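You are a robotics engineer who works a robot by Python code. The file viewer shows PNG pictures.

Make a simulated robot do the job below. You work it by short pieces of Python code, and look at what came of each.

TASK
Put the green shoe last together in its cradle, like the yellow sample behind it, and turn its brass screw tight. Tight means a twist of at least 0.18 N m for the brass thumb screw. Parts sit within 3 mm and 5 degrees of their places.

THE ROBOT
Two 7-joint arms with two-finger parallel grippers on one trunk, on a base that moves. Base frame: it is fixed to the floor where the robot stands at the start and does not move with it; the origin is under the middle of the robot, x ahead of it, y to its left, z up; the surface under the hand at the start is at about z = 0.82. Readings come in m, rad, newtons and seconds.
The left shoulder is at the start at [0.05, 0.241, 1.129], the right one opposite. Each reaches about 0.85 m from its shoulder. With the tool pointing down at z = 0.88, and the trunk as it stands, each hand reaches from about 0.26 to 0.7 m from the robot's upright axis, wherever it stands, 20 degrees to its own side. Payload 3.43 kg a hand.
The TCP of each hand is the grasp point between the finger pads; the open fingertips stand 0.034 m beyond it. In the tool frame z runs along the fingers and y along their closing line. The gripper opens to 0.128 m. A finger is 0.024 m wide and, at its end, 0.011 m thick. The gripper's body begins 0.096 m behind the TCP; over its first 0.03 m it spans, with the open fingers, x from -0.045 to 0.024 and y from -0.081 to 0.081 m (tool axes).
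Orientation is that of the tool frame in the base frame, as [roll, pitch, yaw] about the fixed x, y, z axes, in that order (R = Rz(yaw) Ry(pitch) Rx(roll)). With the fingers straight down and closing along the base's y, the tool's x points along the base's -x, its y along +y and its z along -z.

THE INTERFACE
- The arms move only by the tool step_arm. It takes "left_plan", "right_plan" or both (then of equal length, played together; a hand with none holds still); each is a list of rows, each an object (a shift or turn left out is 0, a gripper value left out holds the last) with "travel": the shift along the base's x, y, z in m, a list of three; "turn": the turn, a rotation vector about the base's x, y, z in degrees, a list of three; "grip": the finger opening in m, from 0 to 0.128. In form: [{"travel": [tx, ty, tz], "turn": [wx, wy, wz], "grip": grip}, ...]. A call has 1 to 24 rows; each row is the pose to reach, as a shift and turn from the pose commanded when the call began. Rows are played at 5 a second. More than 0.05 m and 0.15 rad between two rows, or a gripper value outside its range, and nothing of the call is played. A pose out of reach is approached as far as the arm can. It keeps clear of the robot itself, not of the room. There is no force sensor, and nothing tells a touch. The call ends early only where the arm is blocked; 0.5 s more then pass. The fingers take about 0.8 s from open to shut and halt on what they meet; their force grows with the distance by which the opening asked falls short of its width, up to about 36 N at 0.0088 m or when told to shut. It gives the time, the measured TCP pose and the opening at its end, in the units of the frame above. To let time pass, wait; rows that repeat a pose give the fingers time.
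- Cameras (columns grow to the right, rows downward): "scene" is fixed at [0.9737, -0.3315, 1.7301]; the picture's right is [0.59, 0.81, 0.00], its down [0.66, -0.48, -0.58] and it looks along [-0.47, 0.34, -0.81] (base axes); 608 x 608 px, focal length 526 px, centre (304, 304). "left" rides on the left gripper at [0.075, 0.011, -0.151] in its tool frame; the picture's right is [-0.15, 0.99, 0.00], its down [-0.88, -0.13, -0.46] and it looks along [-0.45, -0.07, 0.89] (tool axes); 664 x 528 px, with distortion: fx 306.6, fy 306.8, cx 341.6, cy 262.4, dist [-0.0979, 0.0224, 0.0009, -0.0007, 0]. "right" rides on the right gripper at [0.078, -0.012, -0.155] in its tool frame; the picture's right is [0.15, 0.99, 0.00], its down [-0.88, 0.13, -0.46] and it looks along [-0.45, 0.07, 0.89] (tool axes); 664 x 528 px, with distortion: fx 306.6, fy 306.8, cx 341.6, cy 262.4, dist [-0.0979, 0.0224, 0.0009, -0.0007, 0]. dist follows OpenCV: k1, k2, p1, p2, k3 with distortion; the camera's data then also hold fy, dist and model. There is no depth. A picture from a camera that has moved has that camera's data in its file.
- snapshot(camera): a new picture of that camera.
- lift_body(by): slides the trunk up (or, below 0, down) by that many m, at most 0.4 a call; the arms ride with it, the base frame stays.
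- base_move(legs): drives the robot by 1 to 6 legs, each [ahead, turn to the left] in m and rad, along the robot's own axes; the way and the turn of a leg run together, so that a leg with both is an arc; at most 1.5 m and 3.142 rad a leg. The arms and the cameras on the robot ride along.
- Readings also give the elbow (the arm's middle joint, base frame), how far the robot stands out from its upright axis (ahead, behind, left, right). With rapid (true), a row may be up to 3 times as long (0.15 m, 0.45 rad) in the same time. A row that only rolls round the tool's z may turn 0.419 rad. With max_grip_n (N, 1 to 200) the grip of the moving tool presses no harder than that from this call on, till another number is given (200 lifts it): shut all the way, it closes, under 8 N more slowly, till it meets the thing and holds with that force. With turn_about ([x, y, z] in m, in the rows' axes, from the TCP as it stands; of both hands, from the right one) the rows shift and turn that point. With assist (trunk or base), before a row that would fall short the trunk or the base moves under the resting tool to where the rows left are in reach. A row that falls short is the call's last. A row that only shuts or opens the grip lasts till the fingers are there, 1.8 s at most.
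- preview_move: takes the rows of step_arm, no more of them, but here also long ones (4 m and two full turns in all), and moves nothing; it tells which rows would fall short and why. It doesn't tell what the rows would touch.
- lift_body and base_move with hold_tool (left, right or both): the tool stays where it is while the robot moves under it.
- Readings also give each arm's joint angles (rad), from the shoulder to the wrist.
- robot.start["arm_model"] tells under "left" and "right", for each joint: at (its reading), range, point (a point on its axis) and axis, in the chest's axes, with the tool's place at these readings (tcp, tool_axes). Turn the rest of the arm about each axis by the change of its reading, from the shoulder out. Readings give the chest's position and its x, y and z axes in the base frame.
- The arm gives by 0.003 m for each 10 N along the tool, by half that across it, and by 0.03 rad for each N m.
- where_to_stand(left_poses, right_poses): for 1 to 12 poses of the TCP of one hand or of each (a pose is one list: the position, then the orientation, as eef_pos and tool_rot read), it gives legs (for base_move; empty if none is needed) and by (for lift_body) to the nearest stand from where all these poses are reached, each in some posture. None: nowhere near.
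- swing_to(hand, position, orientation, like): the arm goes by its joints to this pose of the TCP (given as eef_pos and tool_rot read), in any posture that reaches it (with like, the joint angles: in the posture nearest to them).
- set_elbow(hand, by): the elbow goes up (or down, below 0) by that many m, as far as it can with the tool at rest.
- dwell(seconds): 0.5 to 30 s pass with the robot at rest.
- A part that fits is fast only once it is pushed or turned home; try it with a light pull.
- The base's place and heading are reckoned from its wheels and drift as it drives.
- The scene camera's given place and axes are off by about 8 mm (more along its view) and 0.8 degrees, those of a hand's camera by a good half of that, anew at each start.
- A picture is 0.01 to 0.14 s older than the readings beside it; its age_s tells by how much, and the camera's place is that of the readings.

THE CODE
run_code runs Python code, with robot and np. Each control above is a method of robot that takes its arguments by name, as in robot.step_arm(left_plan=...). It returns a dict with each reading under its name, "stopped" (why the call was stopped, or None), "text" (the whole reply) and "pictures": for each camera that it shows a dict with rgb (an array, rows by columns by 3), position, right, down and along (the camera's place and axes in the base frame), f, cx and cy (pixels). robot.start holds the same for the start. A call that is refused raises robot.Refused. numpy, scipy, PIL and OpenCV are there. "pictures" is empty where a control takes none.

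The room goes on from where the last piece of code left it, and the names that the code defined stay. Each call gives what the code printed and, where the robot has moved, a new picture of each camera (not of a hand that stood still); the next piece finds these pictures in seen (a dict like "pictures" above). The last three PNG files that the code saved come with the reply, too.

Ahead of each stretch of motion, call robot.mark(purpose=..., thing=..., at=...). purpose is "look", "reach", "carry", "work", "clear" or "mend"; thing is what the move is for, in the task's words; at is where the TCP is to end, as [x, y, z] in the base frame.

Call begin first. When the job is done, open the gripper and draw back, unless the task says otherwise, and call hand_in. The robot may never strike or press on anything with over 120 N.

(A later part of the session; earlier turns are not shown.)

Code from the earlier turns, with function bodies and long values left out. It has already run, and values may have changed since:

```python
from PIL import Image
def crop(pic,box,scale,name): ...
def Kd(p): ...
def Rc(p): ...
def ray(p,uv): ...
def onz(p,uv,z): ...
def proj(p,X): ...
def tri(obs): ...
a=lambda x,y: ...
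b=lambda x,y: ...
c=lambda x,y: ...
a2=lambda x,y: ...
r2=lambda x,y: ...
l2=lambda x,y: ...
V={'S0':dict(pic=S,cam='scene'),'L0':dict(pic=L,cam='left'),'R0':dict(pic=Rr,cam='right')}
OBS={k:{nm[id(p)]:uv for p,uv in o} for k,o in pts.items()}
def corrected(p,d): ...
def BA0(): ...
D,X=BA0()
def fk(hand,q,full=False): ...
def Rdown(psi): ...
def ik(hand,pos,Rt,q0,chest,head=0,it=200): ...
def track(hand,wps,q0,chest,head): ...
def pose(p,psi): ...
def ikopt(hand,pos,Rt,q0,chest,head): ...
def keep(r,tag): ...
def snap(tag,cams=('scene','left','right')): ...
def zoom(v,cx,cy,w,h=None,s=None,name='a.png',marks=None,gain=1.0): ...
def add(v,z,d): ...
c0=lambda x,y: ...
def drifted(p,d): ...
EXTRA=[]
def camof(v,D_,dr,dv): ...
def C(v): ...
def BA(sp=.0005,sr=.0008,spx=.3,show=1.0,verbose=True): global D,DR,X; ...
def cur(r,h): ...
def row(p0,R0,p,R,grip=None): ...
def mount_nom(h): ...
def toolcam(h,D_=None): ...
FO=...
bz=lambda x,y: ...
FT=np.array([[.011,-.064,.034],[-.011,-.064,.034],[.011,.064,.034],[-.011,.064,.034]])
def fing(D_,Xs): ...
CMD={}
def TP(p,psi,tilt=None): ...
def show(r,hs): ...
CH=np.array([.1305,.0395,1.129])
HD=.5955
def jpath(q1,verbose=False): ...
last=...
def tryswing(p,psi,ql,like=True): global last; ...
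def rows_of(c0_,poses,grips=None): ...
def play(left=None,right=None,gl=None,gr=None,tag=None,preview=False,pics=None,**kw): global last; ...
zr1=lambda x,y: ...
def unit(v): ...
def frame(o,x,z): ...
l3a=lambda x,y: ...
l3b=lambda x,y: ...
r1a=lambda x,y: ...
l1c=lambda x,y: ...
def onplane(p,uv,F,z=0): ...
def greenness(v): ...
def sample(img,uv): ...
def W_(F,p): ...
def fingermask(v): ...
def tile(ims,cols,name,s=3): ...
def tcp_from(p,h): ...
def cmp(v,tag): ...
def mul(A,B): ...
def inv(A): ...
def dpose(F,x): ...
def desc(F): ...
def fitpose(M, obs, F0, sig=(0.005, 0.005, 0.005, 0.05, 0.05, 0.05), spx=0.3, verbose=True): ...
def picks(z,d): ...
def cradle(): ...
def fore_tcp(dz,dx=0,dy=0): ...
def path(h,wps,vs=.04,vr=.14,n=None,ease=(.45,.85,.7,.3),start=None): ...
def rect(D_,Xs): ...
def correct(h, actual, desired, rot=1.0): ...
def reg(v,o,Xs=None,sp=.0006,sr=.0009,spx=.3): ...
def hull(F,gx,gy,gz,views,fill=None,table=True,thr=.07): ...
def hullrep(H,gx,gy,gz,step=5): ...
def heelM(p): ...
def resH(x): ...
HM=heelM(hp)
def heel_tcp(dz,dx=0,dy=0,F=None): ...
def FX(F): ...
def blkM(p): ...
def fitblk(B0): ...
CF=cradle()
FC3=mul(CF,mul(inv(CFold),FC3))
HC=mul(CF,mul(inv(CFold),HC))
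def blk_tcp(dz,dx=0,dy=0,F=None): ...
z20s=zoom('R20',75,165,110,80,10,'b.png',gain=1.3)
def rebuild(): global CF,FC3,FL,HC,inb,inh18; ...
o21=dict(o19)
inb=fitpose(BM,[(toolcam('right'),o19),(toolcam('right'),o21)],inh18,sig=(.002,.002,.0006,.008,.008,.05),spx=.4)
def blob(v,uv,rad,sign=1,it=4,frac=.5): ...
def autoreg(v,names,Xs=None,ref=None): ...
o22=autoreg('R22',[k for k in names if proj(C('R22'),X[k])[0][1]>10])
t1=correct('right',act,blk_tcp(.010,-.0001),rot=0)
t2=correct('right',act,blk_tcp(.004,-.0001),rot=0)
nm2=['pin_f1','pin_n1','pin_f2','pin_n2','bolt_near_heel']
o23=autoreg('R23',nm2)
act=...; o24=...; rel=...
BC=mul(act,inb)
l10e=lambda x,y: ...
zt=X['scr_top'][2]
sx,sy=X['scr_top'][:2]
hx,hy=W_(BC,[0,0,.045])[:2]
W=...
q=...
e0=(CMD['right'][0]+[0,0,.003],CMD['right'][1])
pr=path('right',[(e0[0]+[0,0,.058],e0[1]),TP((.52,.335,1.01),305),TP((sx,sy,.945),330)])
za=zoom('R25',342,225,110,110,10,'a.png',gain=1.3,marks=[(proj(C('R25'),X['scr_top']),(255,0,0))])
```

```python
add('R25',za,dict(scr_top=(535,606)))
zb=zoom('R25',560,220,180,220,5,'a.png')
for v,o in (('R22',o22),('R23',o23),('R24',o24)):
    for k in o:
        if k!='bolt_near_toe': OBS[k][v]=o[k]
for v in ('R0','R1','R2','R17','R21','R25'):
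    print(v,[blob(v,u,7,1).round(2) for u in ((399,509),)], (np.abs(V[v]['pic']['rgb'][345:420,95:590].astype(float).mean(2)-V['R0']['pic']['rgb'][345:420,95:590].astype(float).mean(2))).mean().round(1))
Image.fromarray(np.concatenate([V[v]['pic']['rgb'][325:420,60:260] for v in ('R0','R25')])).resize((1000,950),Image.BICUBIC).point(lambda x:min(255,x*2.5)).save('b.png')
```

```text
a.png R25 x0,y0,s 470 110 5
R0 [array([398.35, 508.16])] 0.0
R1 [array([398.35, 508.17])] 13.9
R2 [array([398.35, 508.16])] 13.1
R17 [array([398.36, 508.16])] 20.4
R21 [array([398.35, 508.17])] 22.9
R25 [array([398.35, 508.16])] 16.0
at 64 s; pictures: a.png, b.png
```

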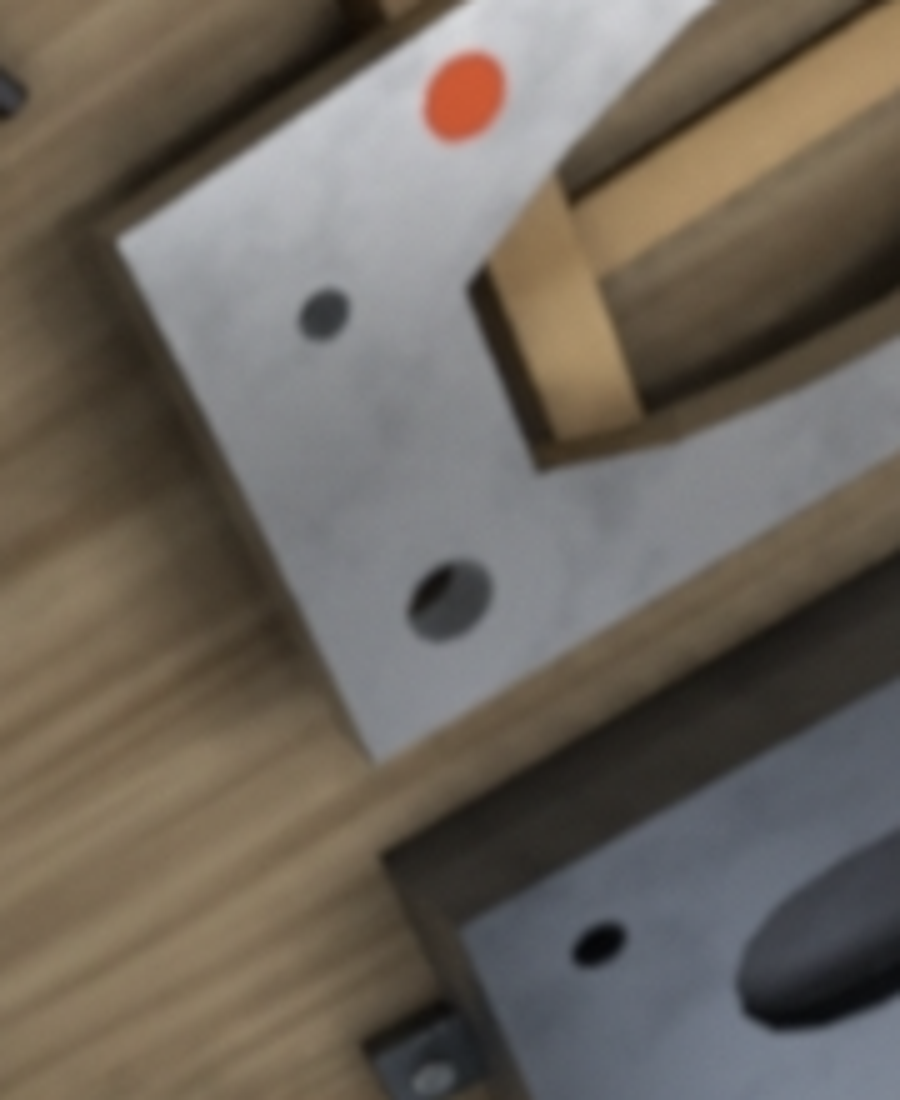

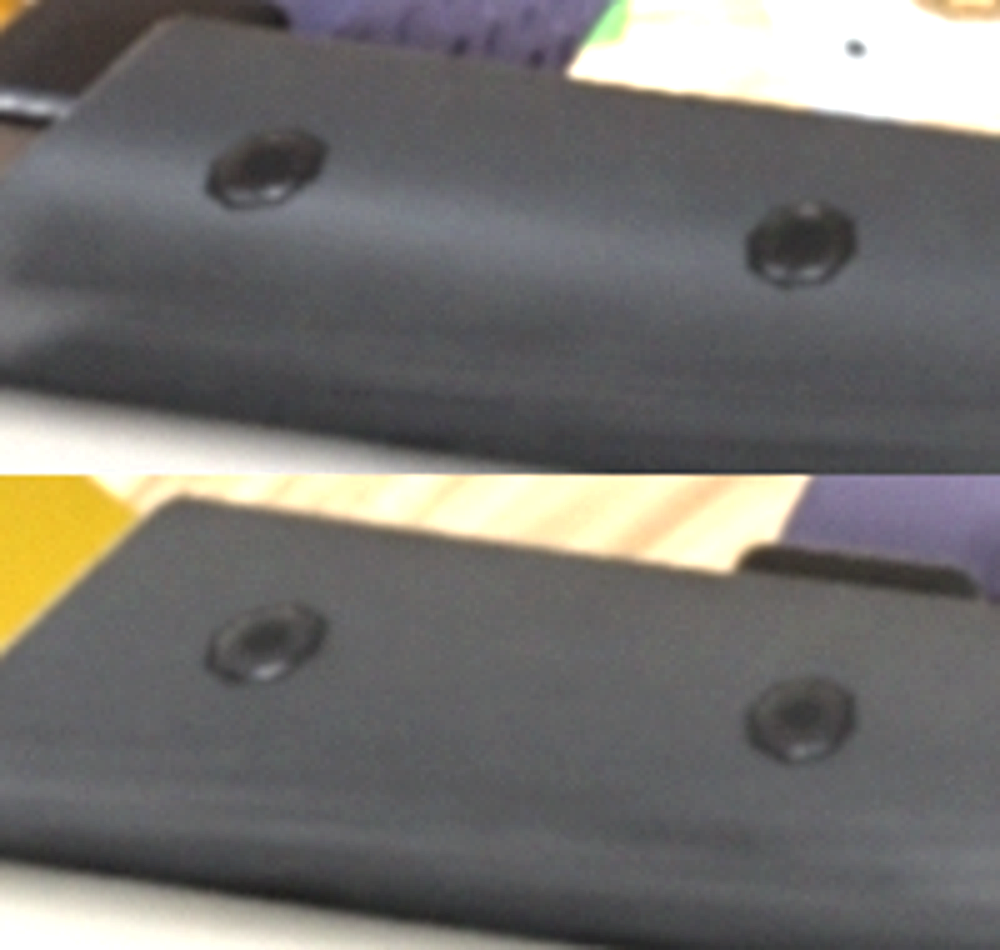

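```python
add('R25',zb,dict(red2=(465,96),m_s2=(324,314),m_b2=(450,600),g_b2=(599,944)))
def fing(D_,Xs): return np.concatenate([((proj(toolcam(h,D_),FT)-FO[h])/1.5).ravel() for h in FO])
EXTRA[:]=[fing,rect]
tc_old=toolcam('right'); CFold=CF; BCrel=mul(inv(CF),BC)
rebuild(); BC=mul(CF,BCrel)
tc=toolcam('right'); print('toolcam',tc_old['position'],tc['position'])
for uv,y in zip(FO['right'],(-.064,-.064,.064,.064)):
    o,v=ray(tc,uv); print(o+v*(.034-o[2])/v[2])
for v in ('R17','R18','R20','R21','R22','R23','R24','R25'): cmp(v,v[1:])
act=tcp_from(C('R25'),'right'); print('scr',X['scr_top'],'in tool',act[1].T@(X['scr_top']-act[0])*1000)
for xy in [(597,146),(893,550),(178,458),(487,842)]: print([onz(C('R25'),za(*xy),z).round(4) for z in (.872,.876)])
```

```text
L0 16 rms 0.31 dv [-0.06 -0.07  0.12] [-0.017 -0.009 -0.021] [('bolt_far_heel', array([-1.1,  1. ]))]
L1 21 rms 0.27 dv [-0.06 -0.44 -0.96] [ 0.014 -0.017  0.01 ] [('f_cL', array([-0.3, -1.2]))]
L10 11 rms 0.19 dv [-0.36 -0.38  0.12] [ 0.006 -0.033  0.019] []
L11 9 rms 0.17 dv [-0.57  0.76  0.42] [-0.004  0.017  0.018] []
L13 4 rms 0.15 dv [ 0.17 -0.06  0.33] [-0.001 -0.011  0.033] []
L14 2 rms 0.1 dv [-0.34 -0.81 -0.03] [ 0.015 -0.004 -0.008] []
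L16 2 rms 0.11 dv [0.68 0.7  0.08] [-0.012  0.007  0.016] []
L17 2 rms 0.16 dv [-1.22  0.29 -0.44] [ 0.    -0.032 -0.026] []
L3 29 rms 0.26 dv [ 0.19 -0.2  -0.16] [-0.02   0.006  0.026] []
L4 18 rms 0.2 dv [ 0.24 -0.47  0.71] [ 0.016  0.081 -0.06 ] []
L5 13 rms 0.21 dv [0.26 0.61 0.48] [0.    0.007 0.019] []
L6 9 rms 0.18 dv [ 0.58  0.11 -0.1 ] [-0.004  0.     0.015] []
L7 4 rms 0.26 dv [ 0.13  0.09 -0.7 ] [ 0.018 -0.029 -0.012] []
L8 5 rms 0.17 dv [-0.58  0.04 -0.55] [-0.021  0.009 -0.02 ] []
R0 18 rms 0.18 dv [ 0.16  0.22 -0.33] [-0.027  0.029  0.023] []
R1 28 rms 0.31 dv [ 0.22  0.6  -1.58] [-0.001 -0.021  0.022] [('f_cL', array([-0.5, -1.1]))]
R17 9 rms 0.1 dv [ 0.77 -0.15 -0.42] [0.008 0.005 0.023] []
R18 6 rms 0.11 dv [-0.87 -0.72 -0.16] [ 0.009 -0.004 -0.013] []
R2 13 rms 0.12 dv [-0.21  0.35  0.41] [-0.023  0.002 -0.003] []
R20 7 rms 0.11 dv [-0.22  0.52 -0.32] [-0.014 -0.01  -0.003] []
R21 8 rms 0.13 dv [-0.69 -1.07 -0.12] [ 0.028 -0.004 -0.025] []
R22 6 rms 0.08 dv [-1.52 -0.7  -0.54] [ 0.033 -0.02  -0.027] []
R23 5 rms 0.12 dv [ 0.52 -0.61  1.16] [ 0.014 -0.002  0.014] []
R24 5 rms 0.14 dv [-0.13 -0.84  0.37] [ 0.014  0.001 -0.019] []
R25 5 rms 0.12 dv [ 0.98 -0.86  0.62] [0.006 0.001 0.011] []
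S0 37 rms 0.19 dv [-0. -0. -0.] [0. 0. 0.] []
scene [-3.88  1.7  -7.6 ] [-0.691  0.632  0.444] sd [2.1 1.9 1.4] [0.09 0.11 0.08]
left [ -2.73  -0.09 -14.73] [-0.312 -0.124  0.595] sd [0.3 0.4 0.8] [0.05 0.05 0.05]
right [ 0.88 -1.91  4.19] [-0.235 -0.231  0.034] sd [0.4 0.5 0.8] [0.06 0.06 0.05]
drift [ 0.0002  0.0025 -0.0099]
cradle shift [-0.04 -0.07  0.  ] rot [0.   0.   0.02]
toolcam [ 0.0773 -0.0105 -0.1495] [ 0.0783 -0.0109 -0.1499]
[ 0.0129 -0.0654  0.034 ]
[-0.009  -0.0646  0.034 ]
[0.012  0.0639 0.034 ]
[-0.0106  0.0644  0.034 ]
R17 pic [-0.8 -0.6 -1.1] [0.15 0.19 0.05]
R17 BA [ 0.1 -0.4 -0.8] [0.16 0.17 0.03]
R17 read [-0.5  2.  -2.9] [-0.03  0.1   0.04]
R18 pic [ 1.8 -1.5  0.2] [0.12 0.06 0.03]
R18 BA [ 1.  -0.6  0. ] [0.13 0.07 0.04]
R18 read [ 1.9 -0.5  0.9] [-0.05  0.05  0.12]
R20 pic [-1.7  0.4 -0.6] [-0.02  0.21 -0.2 ]
R20 BA [-1.5  0.8 -0.1] [-0.01  0.2  -0.2 ]
R20 read [-0.3 -0.2 -0.8] [ 0.01  0.21 -0.14]
R21 pic [-1.5  1.5  1.7] [-0.16 -0.21 -0.35]
R21 BA [-0.5  0.8  1.3] [-0.18 -0.23 -0.33]
R21 read [-0.2  1.2  1.6] [-0.16 -0.13 -0.26]
R22 pic [-1.7  0.3 -0.7] [ 0.11  0.11 -0.1 ]
R22 BA [ 0.2  0.  -0.6] [ 0.09  0.07 -0.09]
R22 read [1.1 0.6 0. ] [0.1  0.11 0.02]
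R23 pic [0.6 0.1 0.3] [ 0.02  0.09 -0.03]
R23 BA [ 0.1 -0.2 -1.1] [ 0.    0.09 -0.05]
R23 read [ 1.1 -0.9 -2.1] [0.24 0.03 0.07]
R24 pic [-0.   0.6  3.2] [-0.22  0.06 -0.03]
R24 BA [0.3 0.1 2.4] [-0.23  0.05 -0.01]
R24 read [ 0.1 -0.6  2.8] [-0.14  0.11  0.13]
R25 pic [-0.2  0.3  1.1] [-0.21  0.15 -0.28]
R25 BA [-0.1 -0.8  0.1] [-0.22  0.14 -0.29]
R25 read [ 0.4  0.1 -0.2] [-0.12  0.2  -0.19]
scr [0.684  0.287  0.8914] in tool [-0.7712 -0.8815 53.6892]
[array([0.7085, 0.2725, 0.872 ]), array([0.7094, 0.2722, 0.876 ])]
[array([0.6709, 0.2628, 0.872 ]), array([0.6724, 0.2626, 0.876 ])]
[array([0.6983, 0.3108, 0.872 ]), array([0.6994, 0.3099, 0.876 ])]
[array([0.6594, 0.3014, 0.872 ]), array([0.6612, 0.3006, 0.876 ])]
at 64 s; pictures: none, as the robot has not moved
```

```python
des=(np.array([X['scr_top'][0],X['scr_top'][1],.9115]),Rdown(330))
t1=correct('right',act,des,rot=.5)
r=play(right=path('right',[t1],vs=.012),gr=.04,tag='26'); cmp('R26','26')
za=zoom('R26',342,250,110,110,10,'a.png',gain=1.3,marks=[(proj(C('R26'),X['scr_top']),(255,0,0)),(proj(toolcam('right'),[0,0,.0205]),(0,0,255))])
zb=zoom('R26',580,220,168,220,5,'b.png')
```

```text
right t 65.9 pos [0.684  0.2885 0.9106] err mm [-0.1  0.7 -0.8] rot err deg [ 0.23  0.01 -0.28] grip 0.0403 q [ 1.6   0.22 -1.56  0.93  1.59 -1.59 -1.31]
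R26 pic [-0.8 -0.3 -0. ] [ 0.13 -0.05 -0.38]
R26 BA [-0.8 -0.3 -0. ] [ 0.13 -0.05 -0.38]
R26 read [-0.1  0.7 -0.8] [ 0.23  0.01 -0.28]
a.png R26 x0,y0,s 287 195 10
b.png R26 x0,y0,s 496 110 5
at 66 s; pictures: scene, right, a.png, b.png
```

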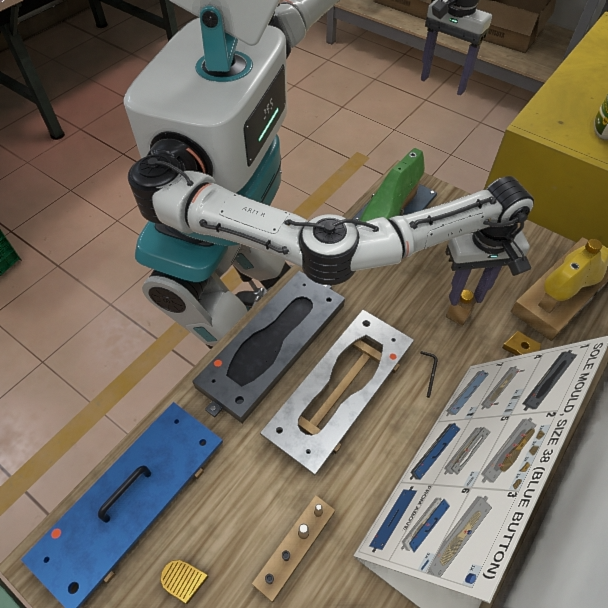

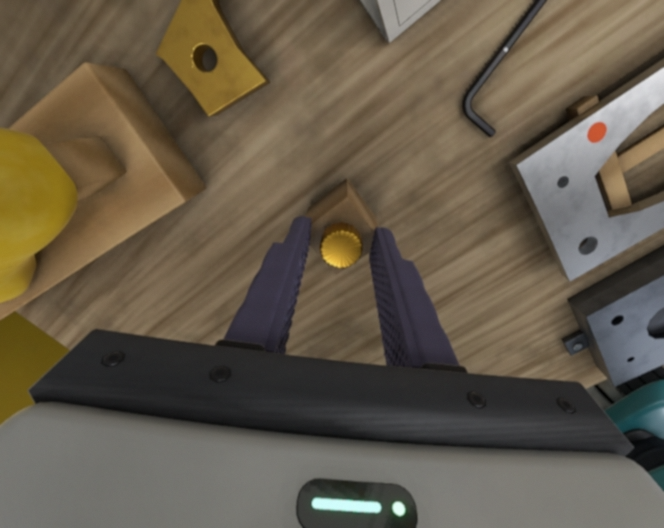

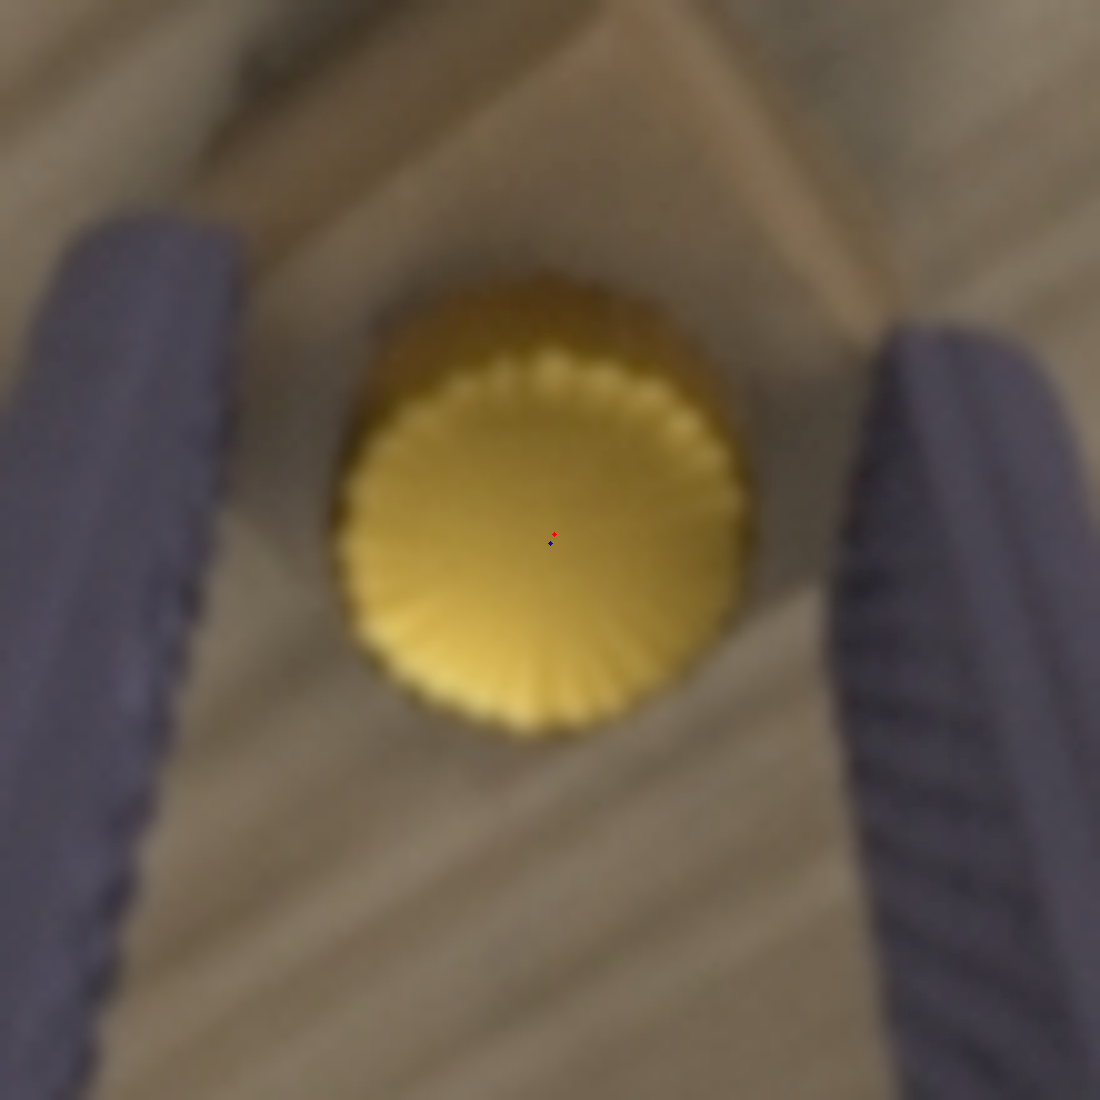

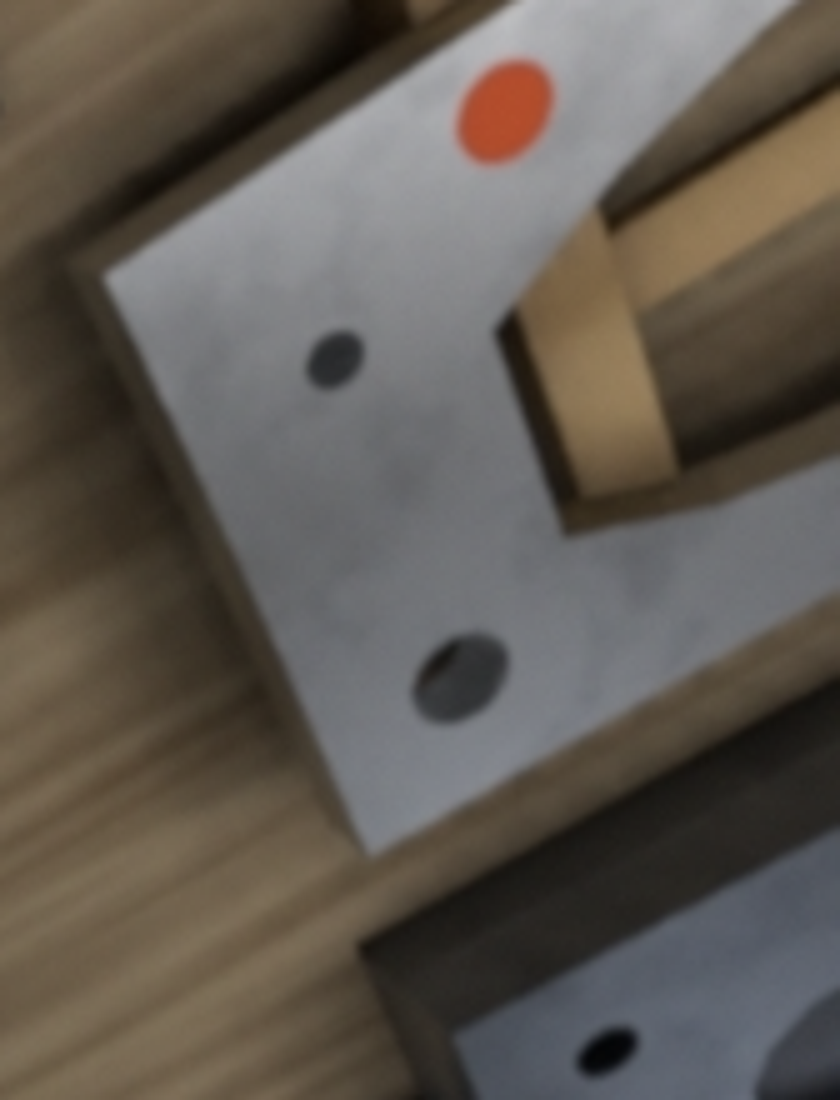

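```python
add('R26',za,dict(scr_top=(545,547))); add('R26',zb,dict(red2=(505,111),m_s2=(335,359),m_b2=(461,678),g_b2=(607,1051)))
reg('R26',{k:OBS[k]['R26'] for k in ('scr_top','red2','m_s2','m_b2','g_b2')},sp=.001,sr=.001)
act26=tcp_from(C('R26'),'right'); print('head in tool',act26[1].T@(X['scr_top']-act26[0])*1000, act26[0])
r=play(right=[CMD['right']],gr=0.0)
robot.mark(purpose='carry',thing='brass thumb screw',at=[float(hx),float(hy),0.995])
up=(CMD['right'][0]+[0,0,.072],CMD['right'][1])
r=play(right=path('right',[up],vs=.018),tag='27',pics=('right','scene')); cmp('R27','27')
za=zoom('R27',342,230,90,110,10,'a.png',gain=1.3,marks=[(proj(toolcam('right'),[[0,0,z] for z in (.0205,.036,.08,.09)]),(0,0,255))])
zb=zoom('S27',474,280,60,90,12,'b.png',gain=1.3)
```

```text
reg R26 [ 0.54 -0.67 -0.02] [0.01 0.   0.02] rms 0.1
head in tool [ 0.1937 -0.2898 19.628 ] [0.6836 0.2868 0.9111]
right t 66.9 pos [0.6841 0.2883 0.9105] err mm [ 0.   0.5 -0.9] rot err deg [ 0.17 -0.09 -0.28] grip 0.0244 q [ 1.6   0.22 -1.56  0.93  1.59 -1.59 -1.31]
right t 68.4 pos [0.6847 0.2873 0.9846] err mm [ 0.6 -0.5  1.2] rot err deg [ 0.23  0.01 -0.4 ] grip 0.0244 q [ 1.73  0.19 -1.54  0.86  1.65 -1.71 -1.34]
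R27 pic [-0.6 -0.7  1. ] [ 0.19 -0.13 -0.43]
R27 BA [-0.6 -0.7  1. ] [ 0.19 -0.13 -0.43]
R27 read [ 0.6 -0.5  1.2] [ 0.23  0.01 -0.4 ]
a.png R27 x0,y0,s 297 175 10
b.png S27 x0,y0,s 444 235 12
at 68 s; pictures: scene, right, a.png, b.png
```

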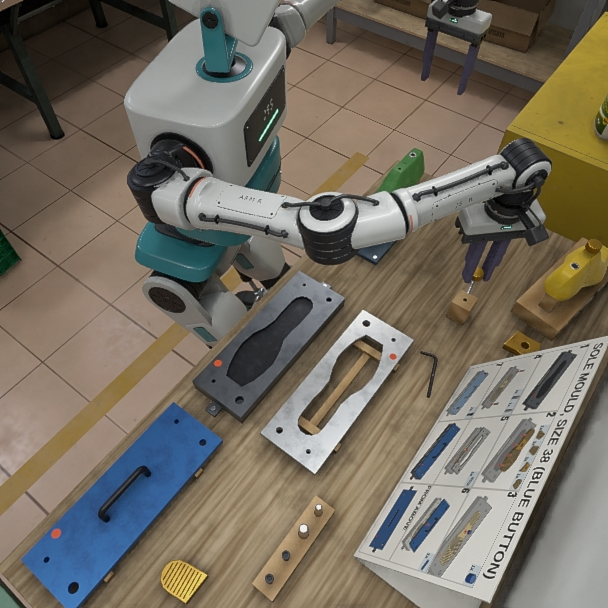

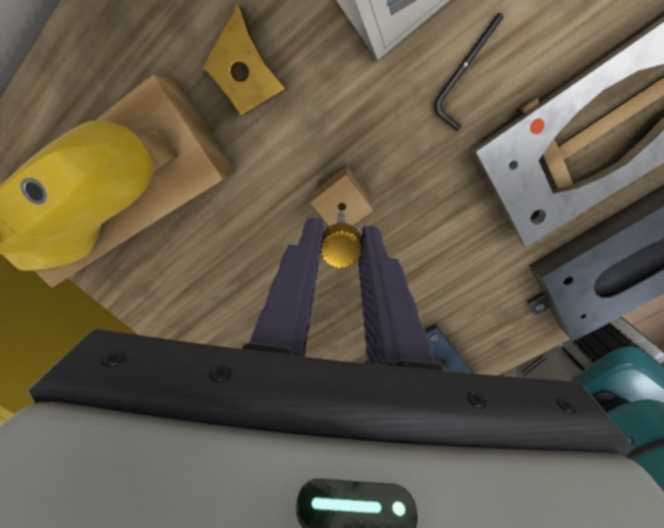

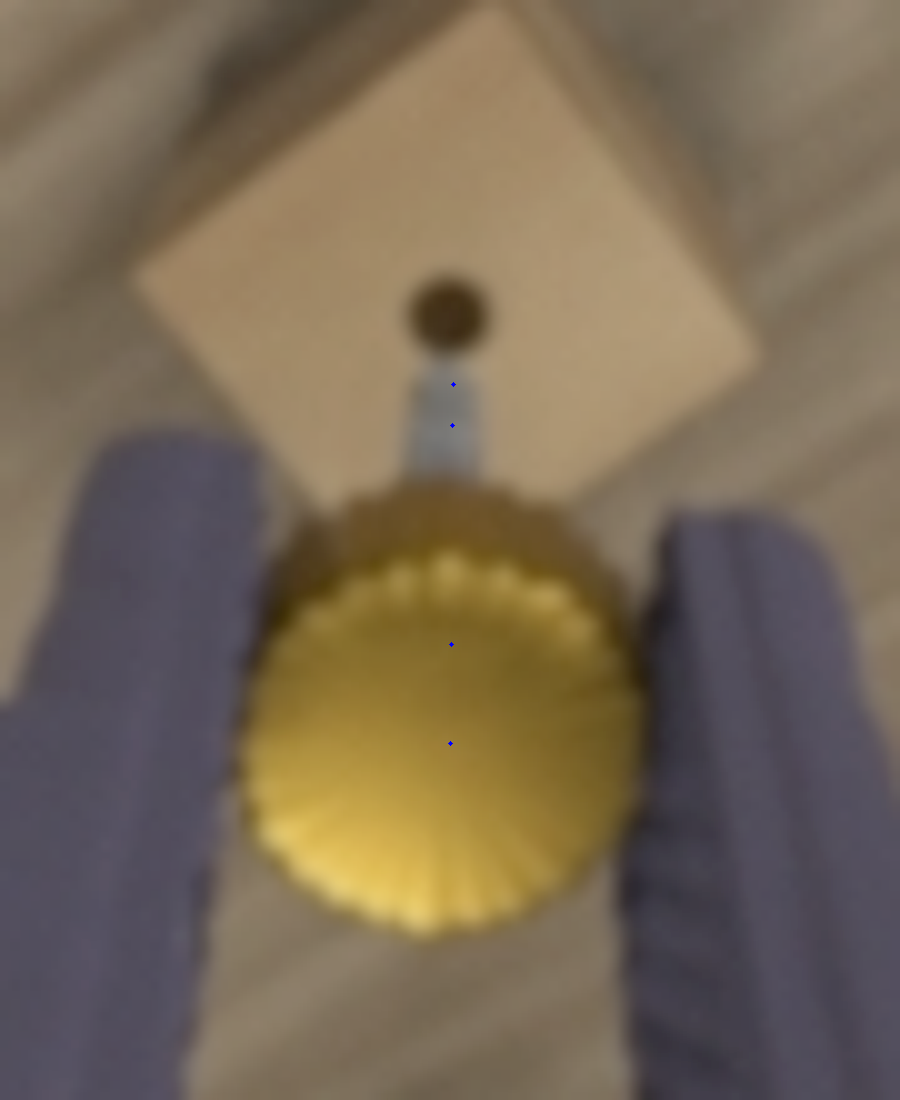

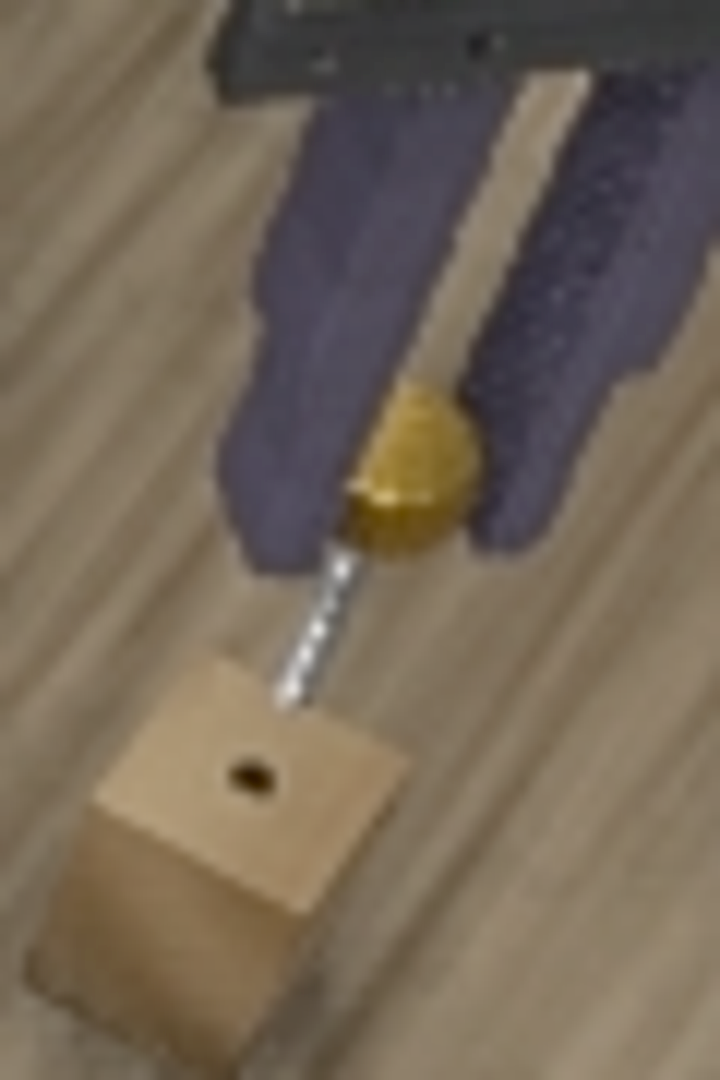

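```python
zc=zoom('R27',560,220,170,220,5,'c.png')
hh,e=tri([(C('S27'),zb(252,777)),(C('R27'),za(448,315))]); print('holder hole',hh,e)
tip,e=tri([(C('S27'),zb(288,700)),(C('R27'),za(445,368))]); act=tcp_from(C('R27'),'right'); print('tip',tip,e,act[1].T@(tip-act[0])*1000, tip-hh)
for z in (.085,.088,.091): print(onplane(toolcam('right'),za(445,347),(np.zeros(3),np.eye(3)),z)*1000,onplane(toolcam('right'),za(410,400),(np.zeros(3),np.eye(3)),z-.008)*1000,onplane(toolcam('right'),za(480,400),(np.zeros(3),np.eye(3)),z-.008)*1000)
print('head',onplane(toolcam('right'),za(443,747),(np.zeros(3),np.eye(3)),.0197)*1000)
print('hole dia',np.linalg.norm(onz(C('R27'),za(408,315),.875)-onz(C('R27'),za(488,315),.875)))
```

```text
c.png R27 x0,y0,s 475 110 5
holder hole [0.6836 0.2884 0.8733] [array([-0., -0.]), array([-0. , -0.1])]
tip [0.6853 0.2873 0.8969] [array([0.3, 0.3]), array([0.4, 0.9])] [ 1.4377 -0.5111 87.498 ] [ 0.0017 -0.0011  0.0236]
[ 4.6209 -1.2873 85.    ] [ 2.5209 -3.6763 77.    ] [ 3.315   1.6775 77.    ]
[ 3.6796 -1.1646 88.    ] [ 1.5187 -3.5808 80.    ] [ 2.3234  1.8437 80.    ]
[ 2.7384 -1.0419 91.    ] [ 0.5165 -3.4854 83.    ] [ 1.3317  2.01   83.    ]
head [ 0.0639 -0.423  19.7   ]
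hole dia 0.006982366442831112
at 68 s; pictures: c.png
```

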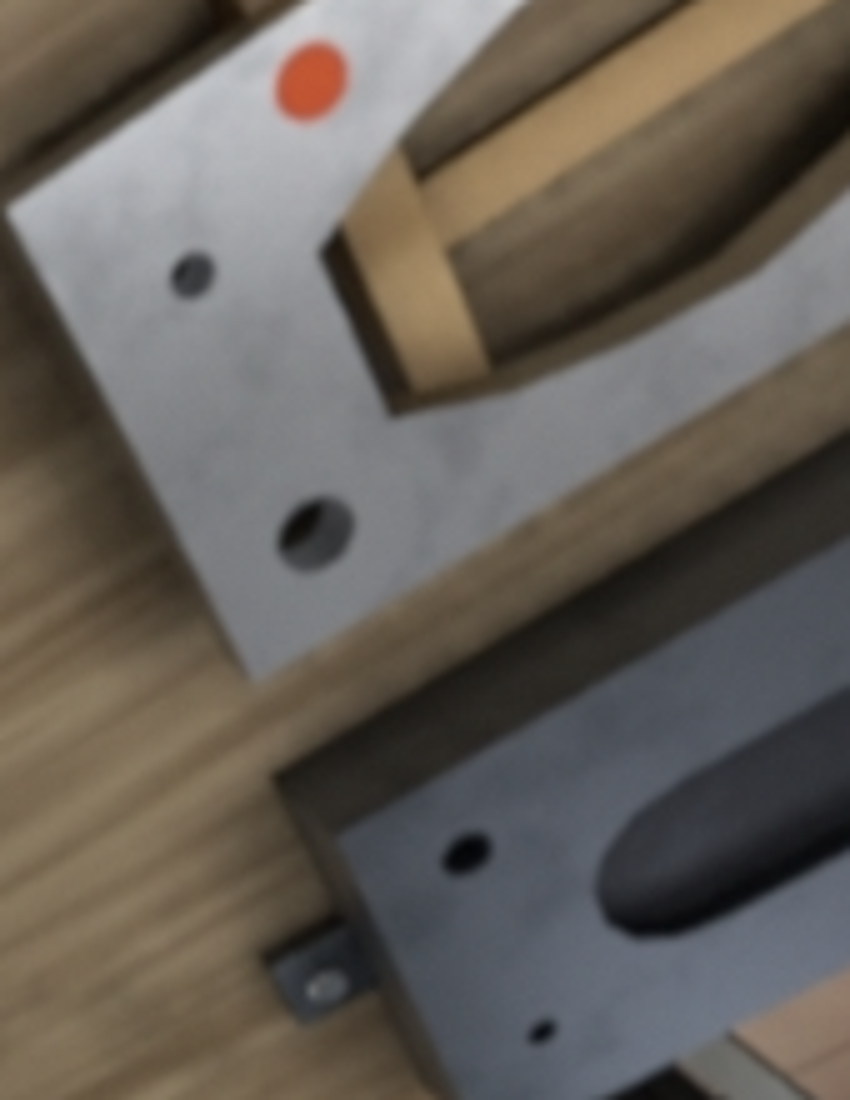

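```python
add('R27',zc,dict(red2=(311,82),m_s2=(192,275),m_b2=(316,534),g_b2=(467,853),g_s2=(542,1031)))
reg('R27',{k:OBS[k]['R27'] for k in ('red2','m_s2','m_b2','g_b2','g_s2')},sp=.001,sr=.001)
act=tcp_from(C('R27'),'right')
hh,e=tri([(C('S27'),zb(252,777)),(C('R27'),za(448,315))]); print('holder hole',hh,e)
tip,e=tri([(C('S27'),zb(288,700)),(C('R27'),za(445,368))]); print('tip',tip,e,act[1].T@(tip-act[0])*1000)
tipuv=za(445,368)
TIP=np.array([.001,-.0008,.0885]); HOLE=W_(BC,[0,0,.045]); print(HOLE)
Rs=Rdown(455); tg=(HOLE+[0,0,.009]-Rs@TIP,Rs); print(tg[0])
pr=path('right',[TP((.62,.305,1.035),360),TP((.47,.352,1.065),420),tg]); print(len(pr))
r=play(right=pr,tag='28',pics=('right','scene')); cmp('R28','28')
za=zoom('R28',342,225,90,110,10,'a.png',gain=1.3,marks=[(proj(C('R28'),HOLE),(255,0,0)),(np.array(tipuv),(0,0,255))])
zb=zoom('S28',405,160,60,90,12,'b.png',gain=1.3)
```

```text
reg R27 [ 0.6  -0.59 -1.34] [0.01 0.02 0.01] rms 0.07
holder hole [0.6844 0.2872 0.8749] [array([0.1, 0.1]), array([0.1, 0.2])]
tip [0.6861 0.2861 0.8984] [array([0.4, 0.4]), array([0.5, 1.1])] [ 1.4145 -0.3972 86.8889]
[0.3775 0.3798 0.9521]
[0.3784 0.3789 1.0496]
18
right t 72.5 pos [0.3791 0.3785 1.0491] err mm [ 0.7 -0.4 -0.5] rot err deg [-0.    0.02 -0.23] grip 0.0244 q [ 1.84 -0.26 -1.36  1.12  1.75 -1.81 -2.78]
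R28 pic [-0.7 -0.7  0.6] [-0.03 -0.05 -0.24]
R28 BA [-0.7 -0.7  0.6] [-0.03 -0.05 -0.24]
R28 read [ 0.7 -0.4 -0.5] [-0.    0.02 -0.23]
a.png R28 x0,y0,s 297 170 10
b.png S28 x0,y0,s 375 115 12
at 72 s; pictures: scene, right, a.png, b.png
```

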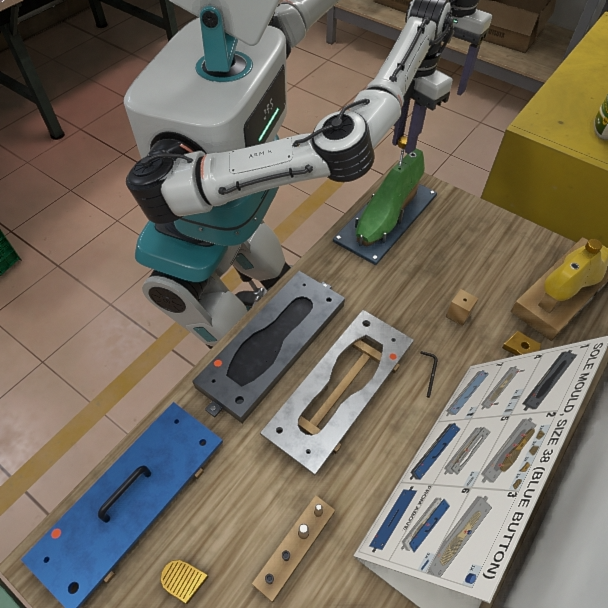

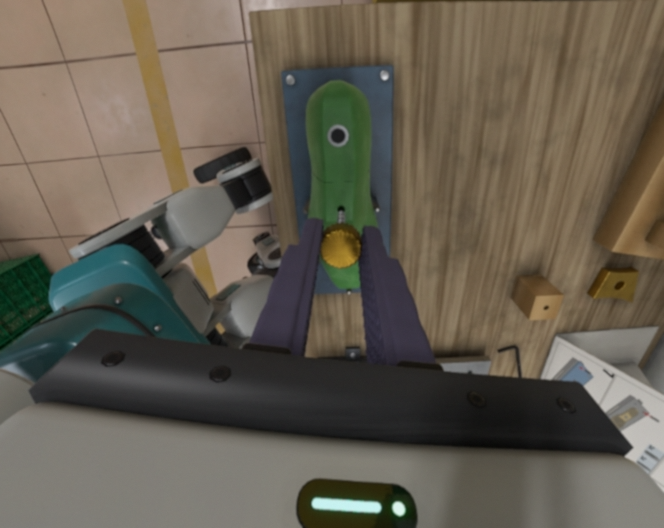

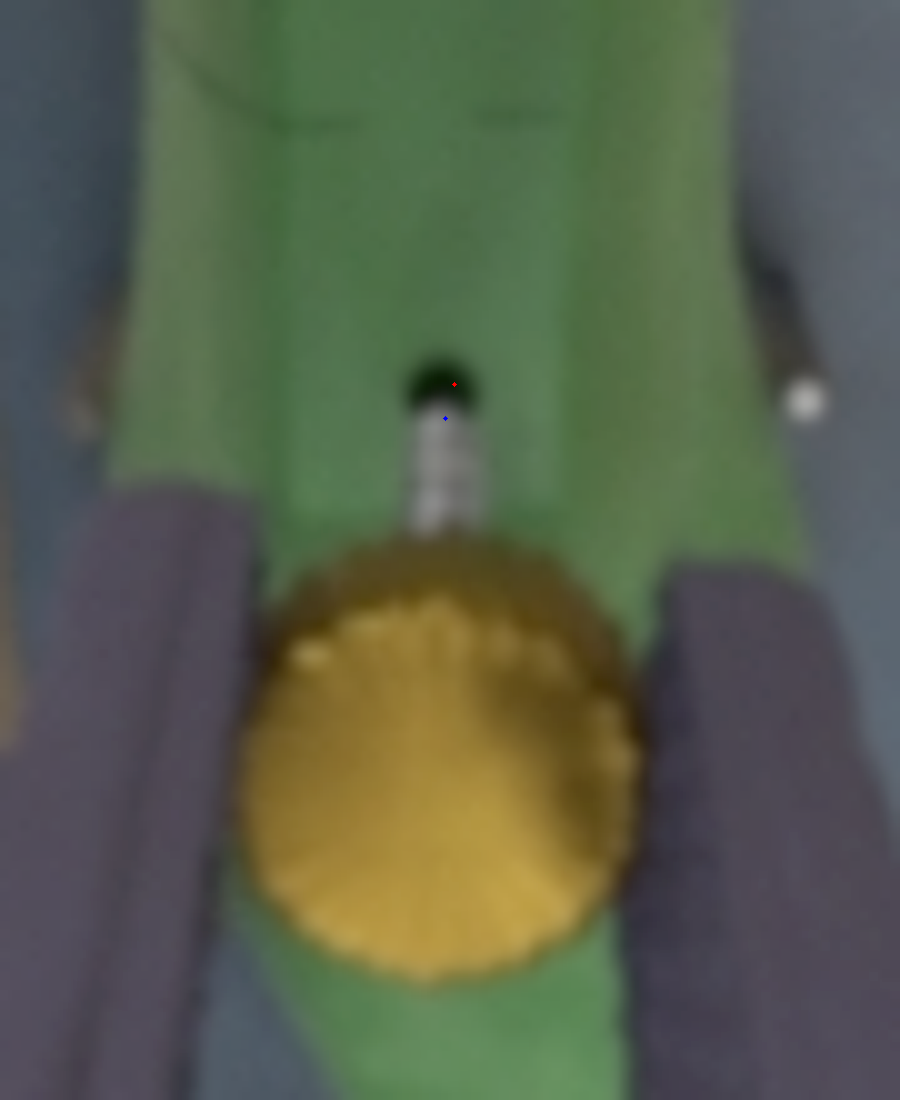

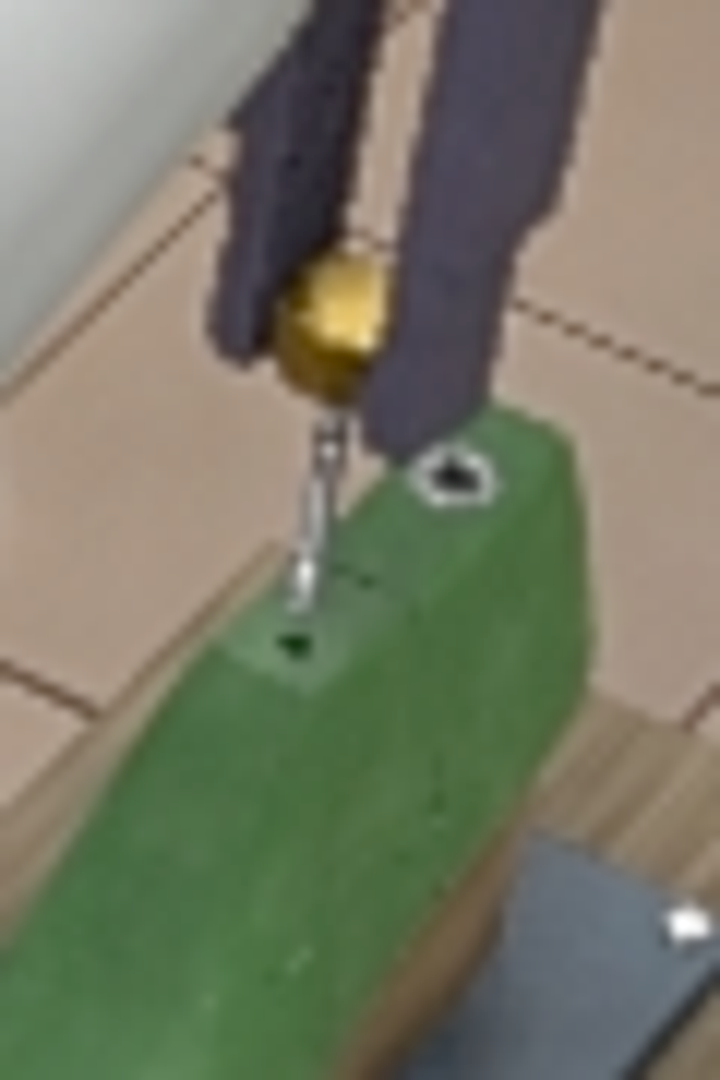

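```python
o28=autoreg('R28',['bolt_far_heel','bolt_near_heel','pin_f2','pin_toe'])
h_,e1=tri([(C('S28'),zb(295,645)),(C('R28'),za(441,393))]); t_,e2=tri([(C('S28'),zb(301,605)),(C('R28'),za(444,418))])
act=tcp_from(C('R28'),'right')
print('hole',h_,e1,HOLE); print('tip',t_,e2,'tip-hole',(t_-h_)*1000,'in tool',act[1].T@(t_-h_)*1000,'tip in tool',act[1].T@(t_-act[0])*1000)
print('hole on plane',onz(C('R28'),za(441,393),.9522),'thimble',onz(C('R28'),blob('R28',(338,135),8,-1),.9532),W_(HC,HM['thimble']))
cmp('R28','28'); print('tool axis',act[1][:,2],'fore z',FC3[1][:,2])
```

```text
reg R28 [ 0.87 -0.57  0.87] [ 0.01  0.04 -0.02] rms 0.64
{'bolt_far_heel': array([-0.1, -1.3]), 'bolt_near_heel': array([0.3, 1.2]), 'pin_f2': array([-0.1,  0.1]), 'pin_toe': array([ 0. , -0.2])}
hole [0.3774 0.38   0.9534] [array([-0., -0.]), array([ 0., -0.])] [0.3775 0.3798 0.9521]
tip [0.3772 0.3805 0.9622] [array([0.2, 0.1]), array([-0.5,  0.2])] tip-hole [-0.239   0.4712  8.783 ] in tool [ 0.4874 -0.1881 -8.7833] tip in tool [ 2.06   -1.397  86.9029]
hole on plane [0.3775 0.3796 0.9522] thimble [0.362  0.4356 0.9532] [0.362  0.4351 0.9539]
R28 pic [-0.7 -0.7  0.6] [-0.03 -0.05 -0.24]
R28 BA [ 0.3 -0.4 -0.5] [-0.01 -0.07 -0.21]
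R28 read [ 0.7 -0.4 -0.5] [-0.    0.02 -0.23]
tool axis [ 0.0012 -0.0001 -1.    ] fore z [ 0.0029 -0.0032  1.    ]
at 72 s; pictures: none, as the robot has not moved
```

```python
c0_=CMD['right']; d=np.array([.00024,-.00047,0])
t1=(c0_[0]+d+[0,0,-.003],c0_[1]); t2=(c0_[0]+d+[0,0,-.016],c0_[1])
r=play(right=path('right',[t1,t2],vs=.004),gr=0.0,max_grip_n=8,tag='29',pics=('right','scene')); cmp('R29','29')
za=zoom('R29',342,225,90,110,10,'a.png',gain=1.3,marks=[(proj(C('R29'),HOLE),(255,0,0)),(np.array(tipuv),(0,0,255))])
zb=zoom('S29',405,160,60,90,12,'b.png',gain=1.3)
```

```text
right t 74.1 pos [0.3789 0.3795 1.0329] err mm [ 0.3  1.1 -0.7] rot err deg [-0.    0.02 -0.23] grip 0.025 q [ 1.81 -0.25 -1.38  1.14  1.74 -1.78 -2.77]
R29 pic [-0.1  0.4 -1.2] [ 0.09  0.02 -0.34]
R29 BA [-0.1  0.4 -1.2] [ 0.09  0.02 -0.34]
R29 read [ 0.3  1.1 -0.7] [-0.    0.02 -0.23]
a.png R29 x0,y0,s 297 170 10
b.png S29 x0,y0,s 375 115 12
at 74 s; pictures: scene, right, a.png, b.png
```

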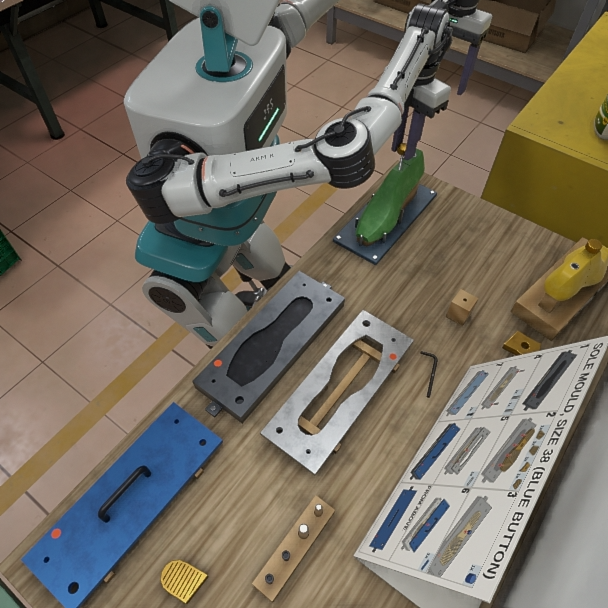

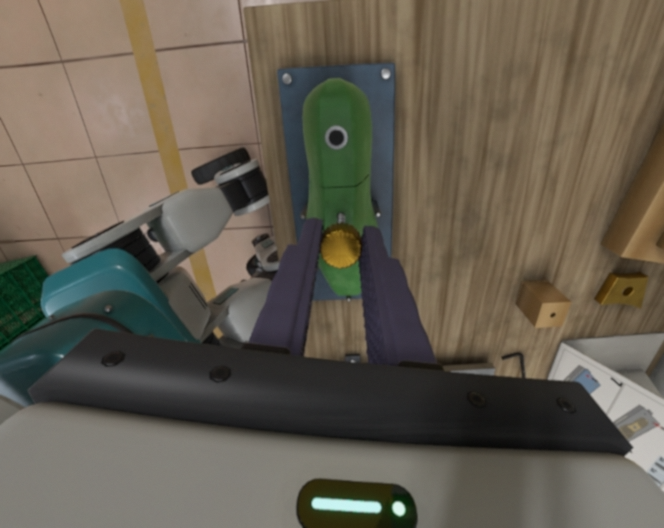

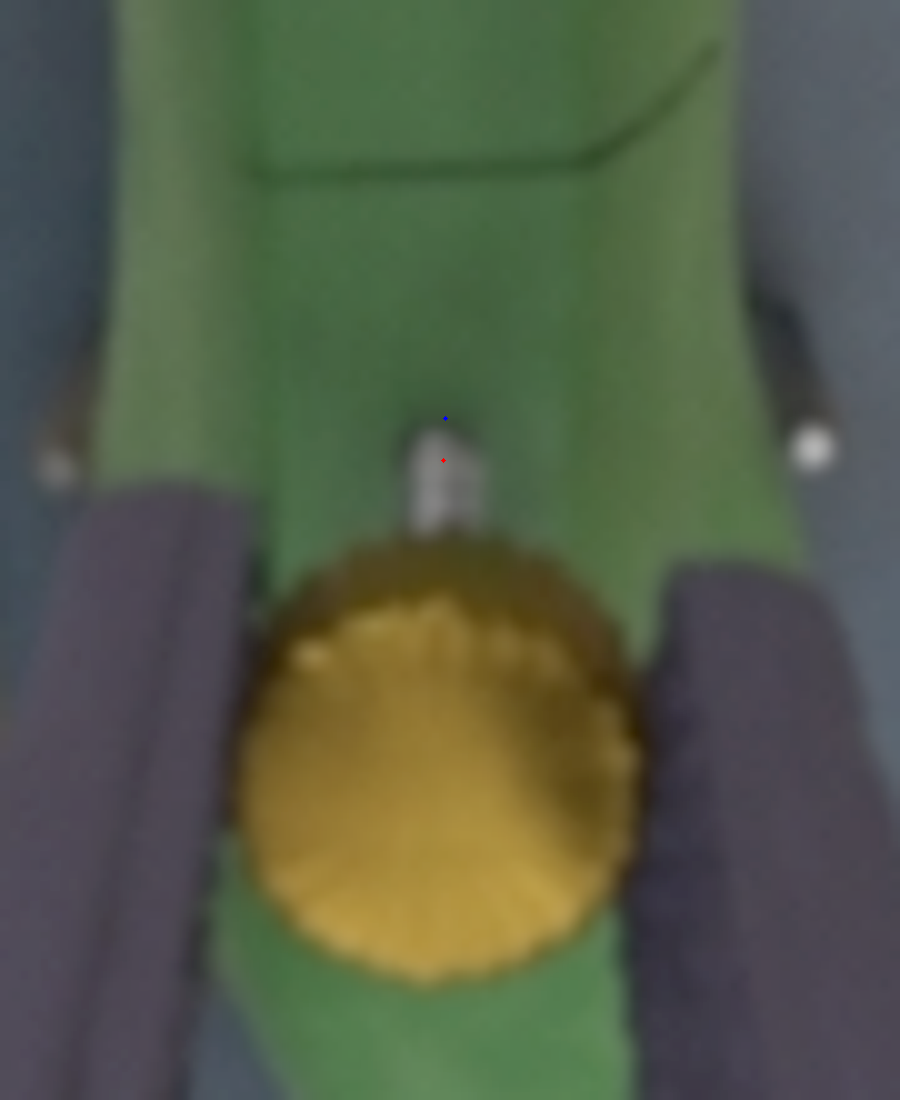

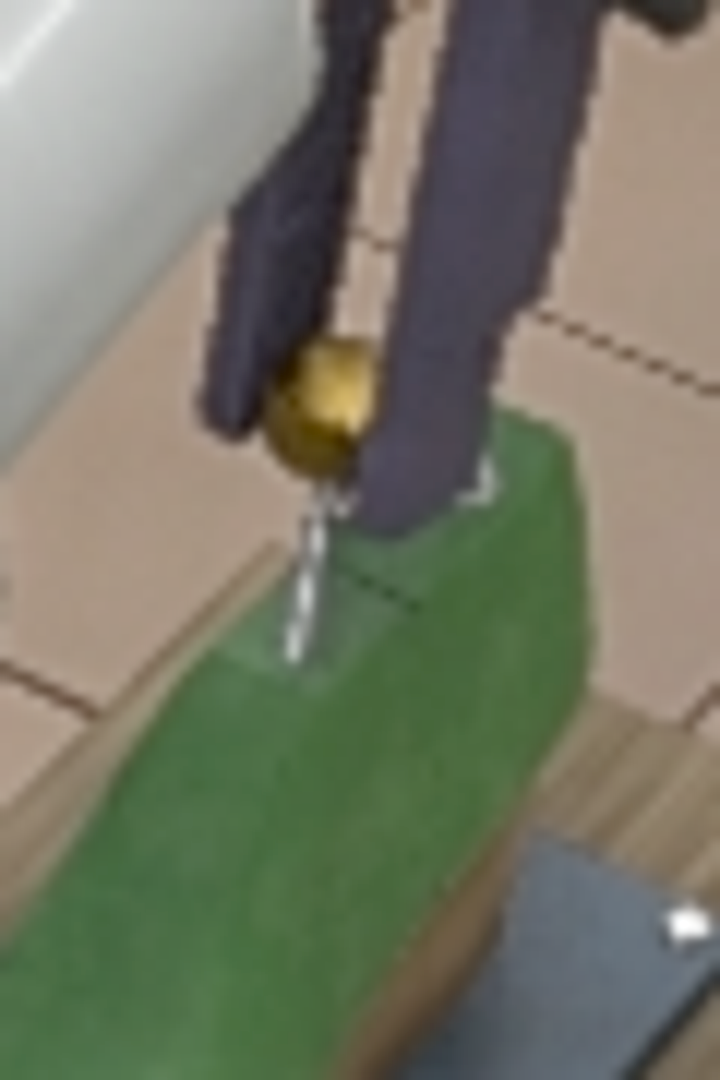

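```python
zc=zoom('R29',338,140,130,170,7,'c.png',gain=1.2)
o29=autoreg('R29',['pin_f2','pin_toe'])
act=tcp_from(C('R29'),'right'); cmp('R29','29')
print('hole in tool',act[1].T@(HOLE-act[0])*1000, 'seen',onplane(toolcam('right'),za(440,455),(np.zeros(3),np.eye(3)),act[0][2]-.9523)*1000)
print('fore hole in tool',act[1].T@(FC3[0]-act[0])*1000)
print('head',onplane(toolcam('right'),za(442,797),(np.zeros(3),np.eye(3)),.0197)*1000)
```

```text
c.png R29 x0,y0,s 273 55 7
reg R29 [0.96 0.69 0.2 ] [-0.01  0.02  0.  ] rms 0.07
{'pin_f2': array([0. , 0.1]), 'pin_toe': array([ 0.1, -0.1])}
R29 pic [-0.1  0.4 -1.2] [ 0.09  0.02 -0.34]
R29 BA [ 1.  -0.1 -1. ] [ 0.08 -0.   -0.33]
R29 read [ 0.3  1.1 -0.7] [-0.    0.02 -0.23]
hole in tool [ 1.5312 -2.0495 80.4758] seen [ 1.3808 -1.1873 80.2277]
fore hole in tool [  1.2742  -2.2004 125.0002]
head [ 0.0549 -0.4833 19.7   ]
at 74 s; pictures: c.png
```

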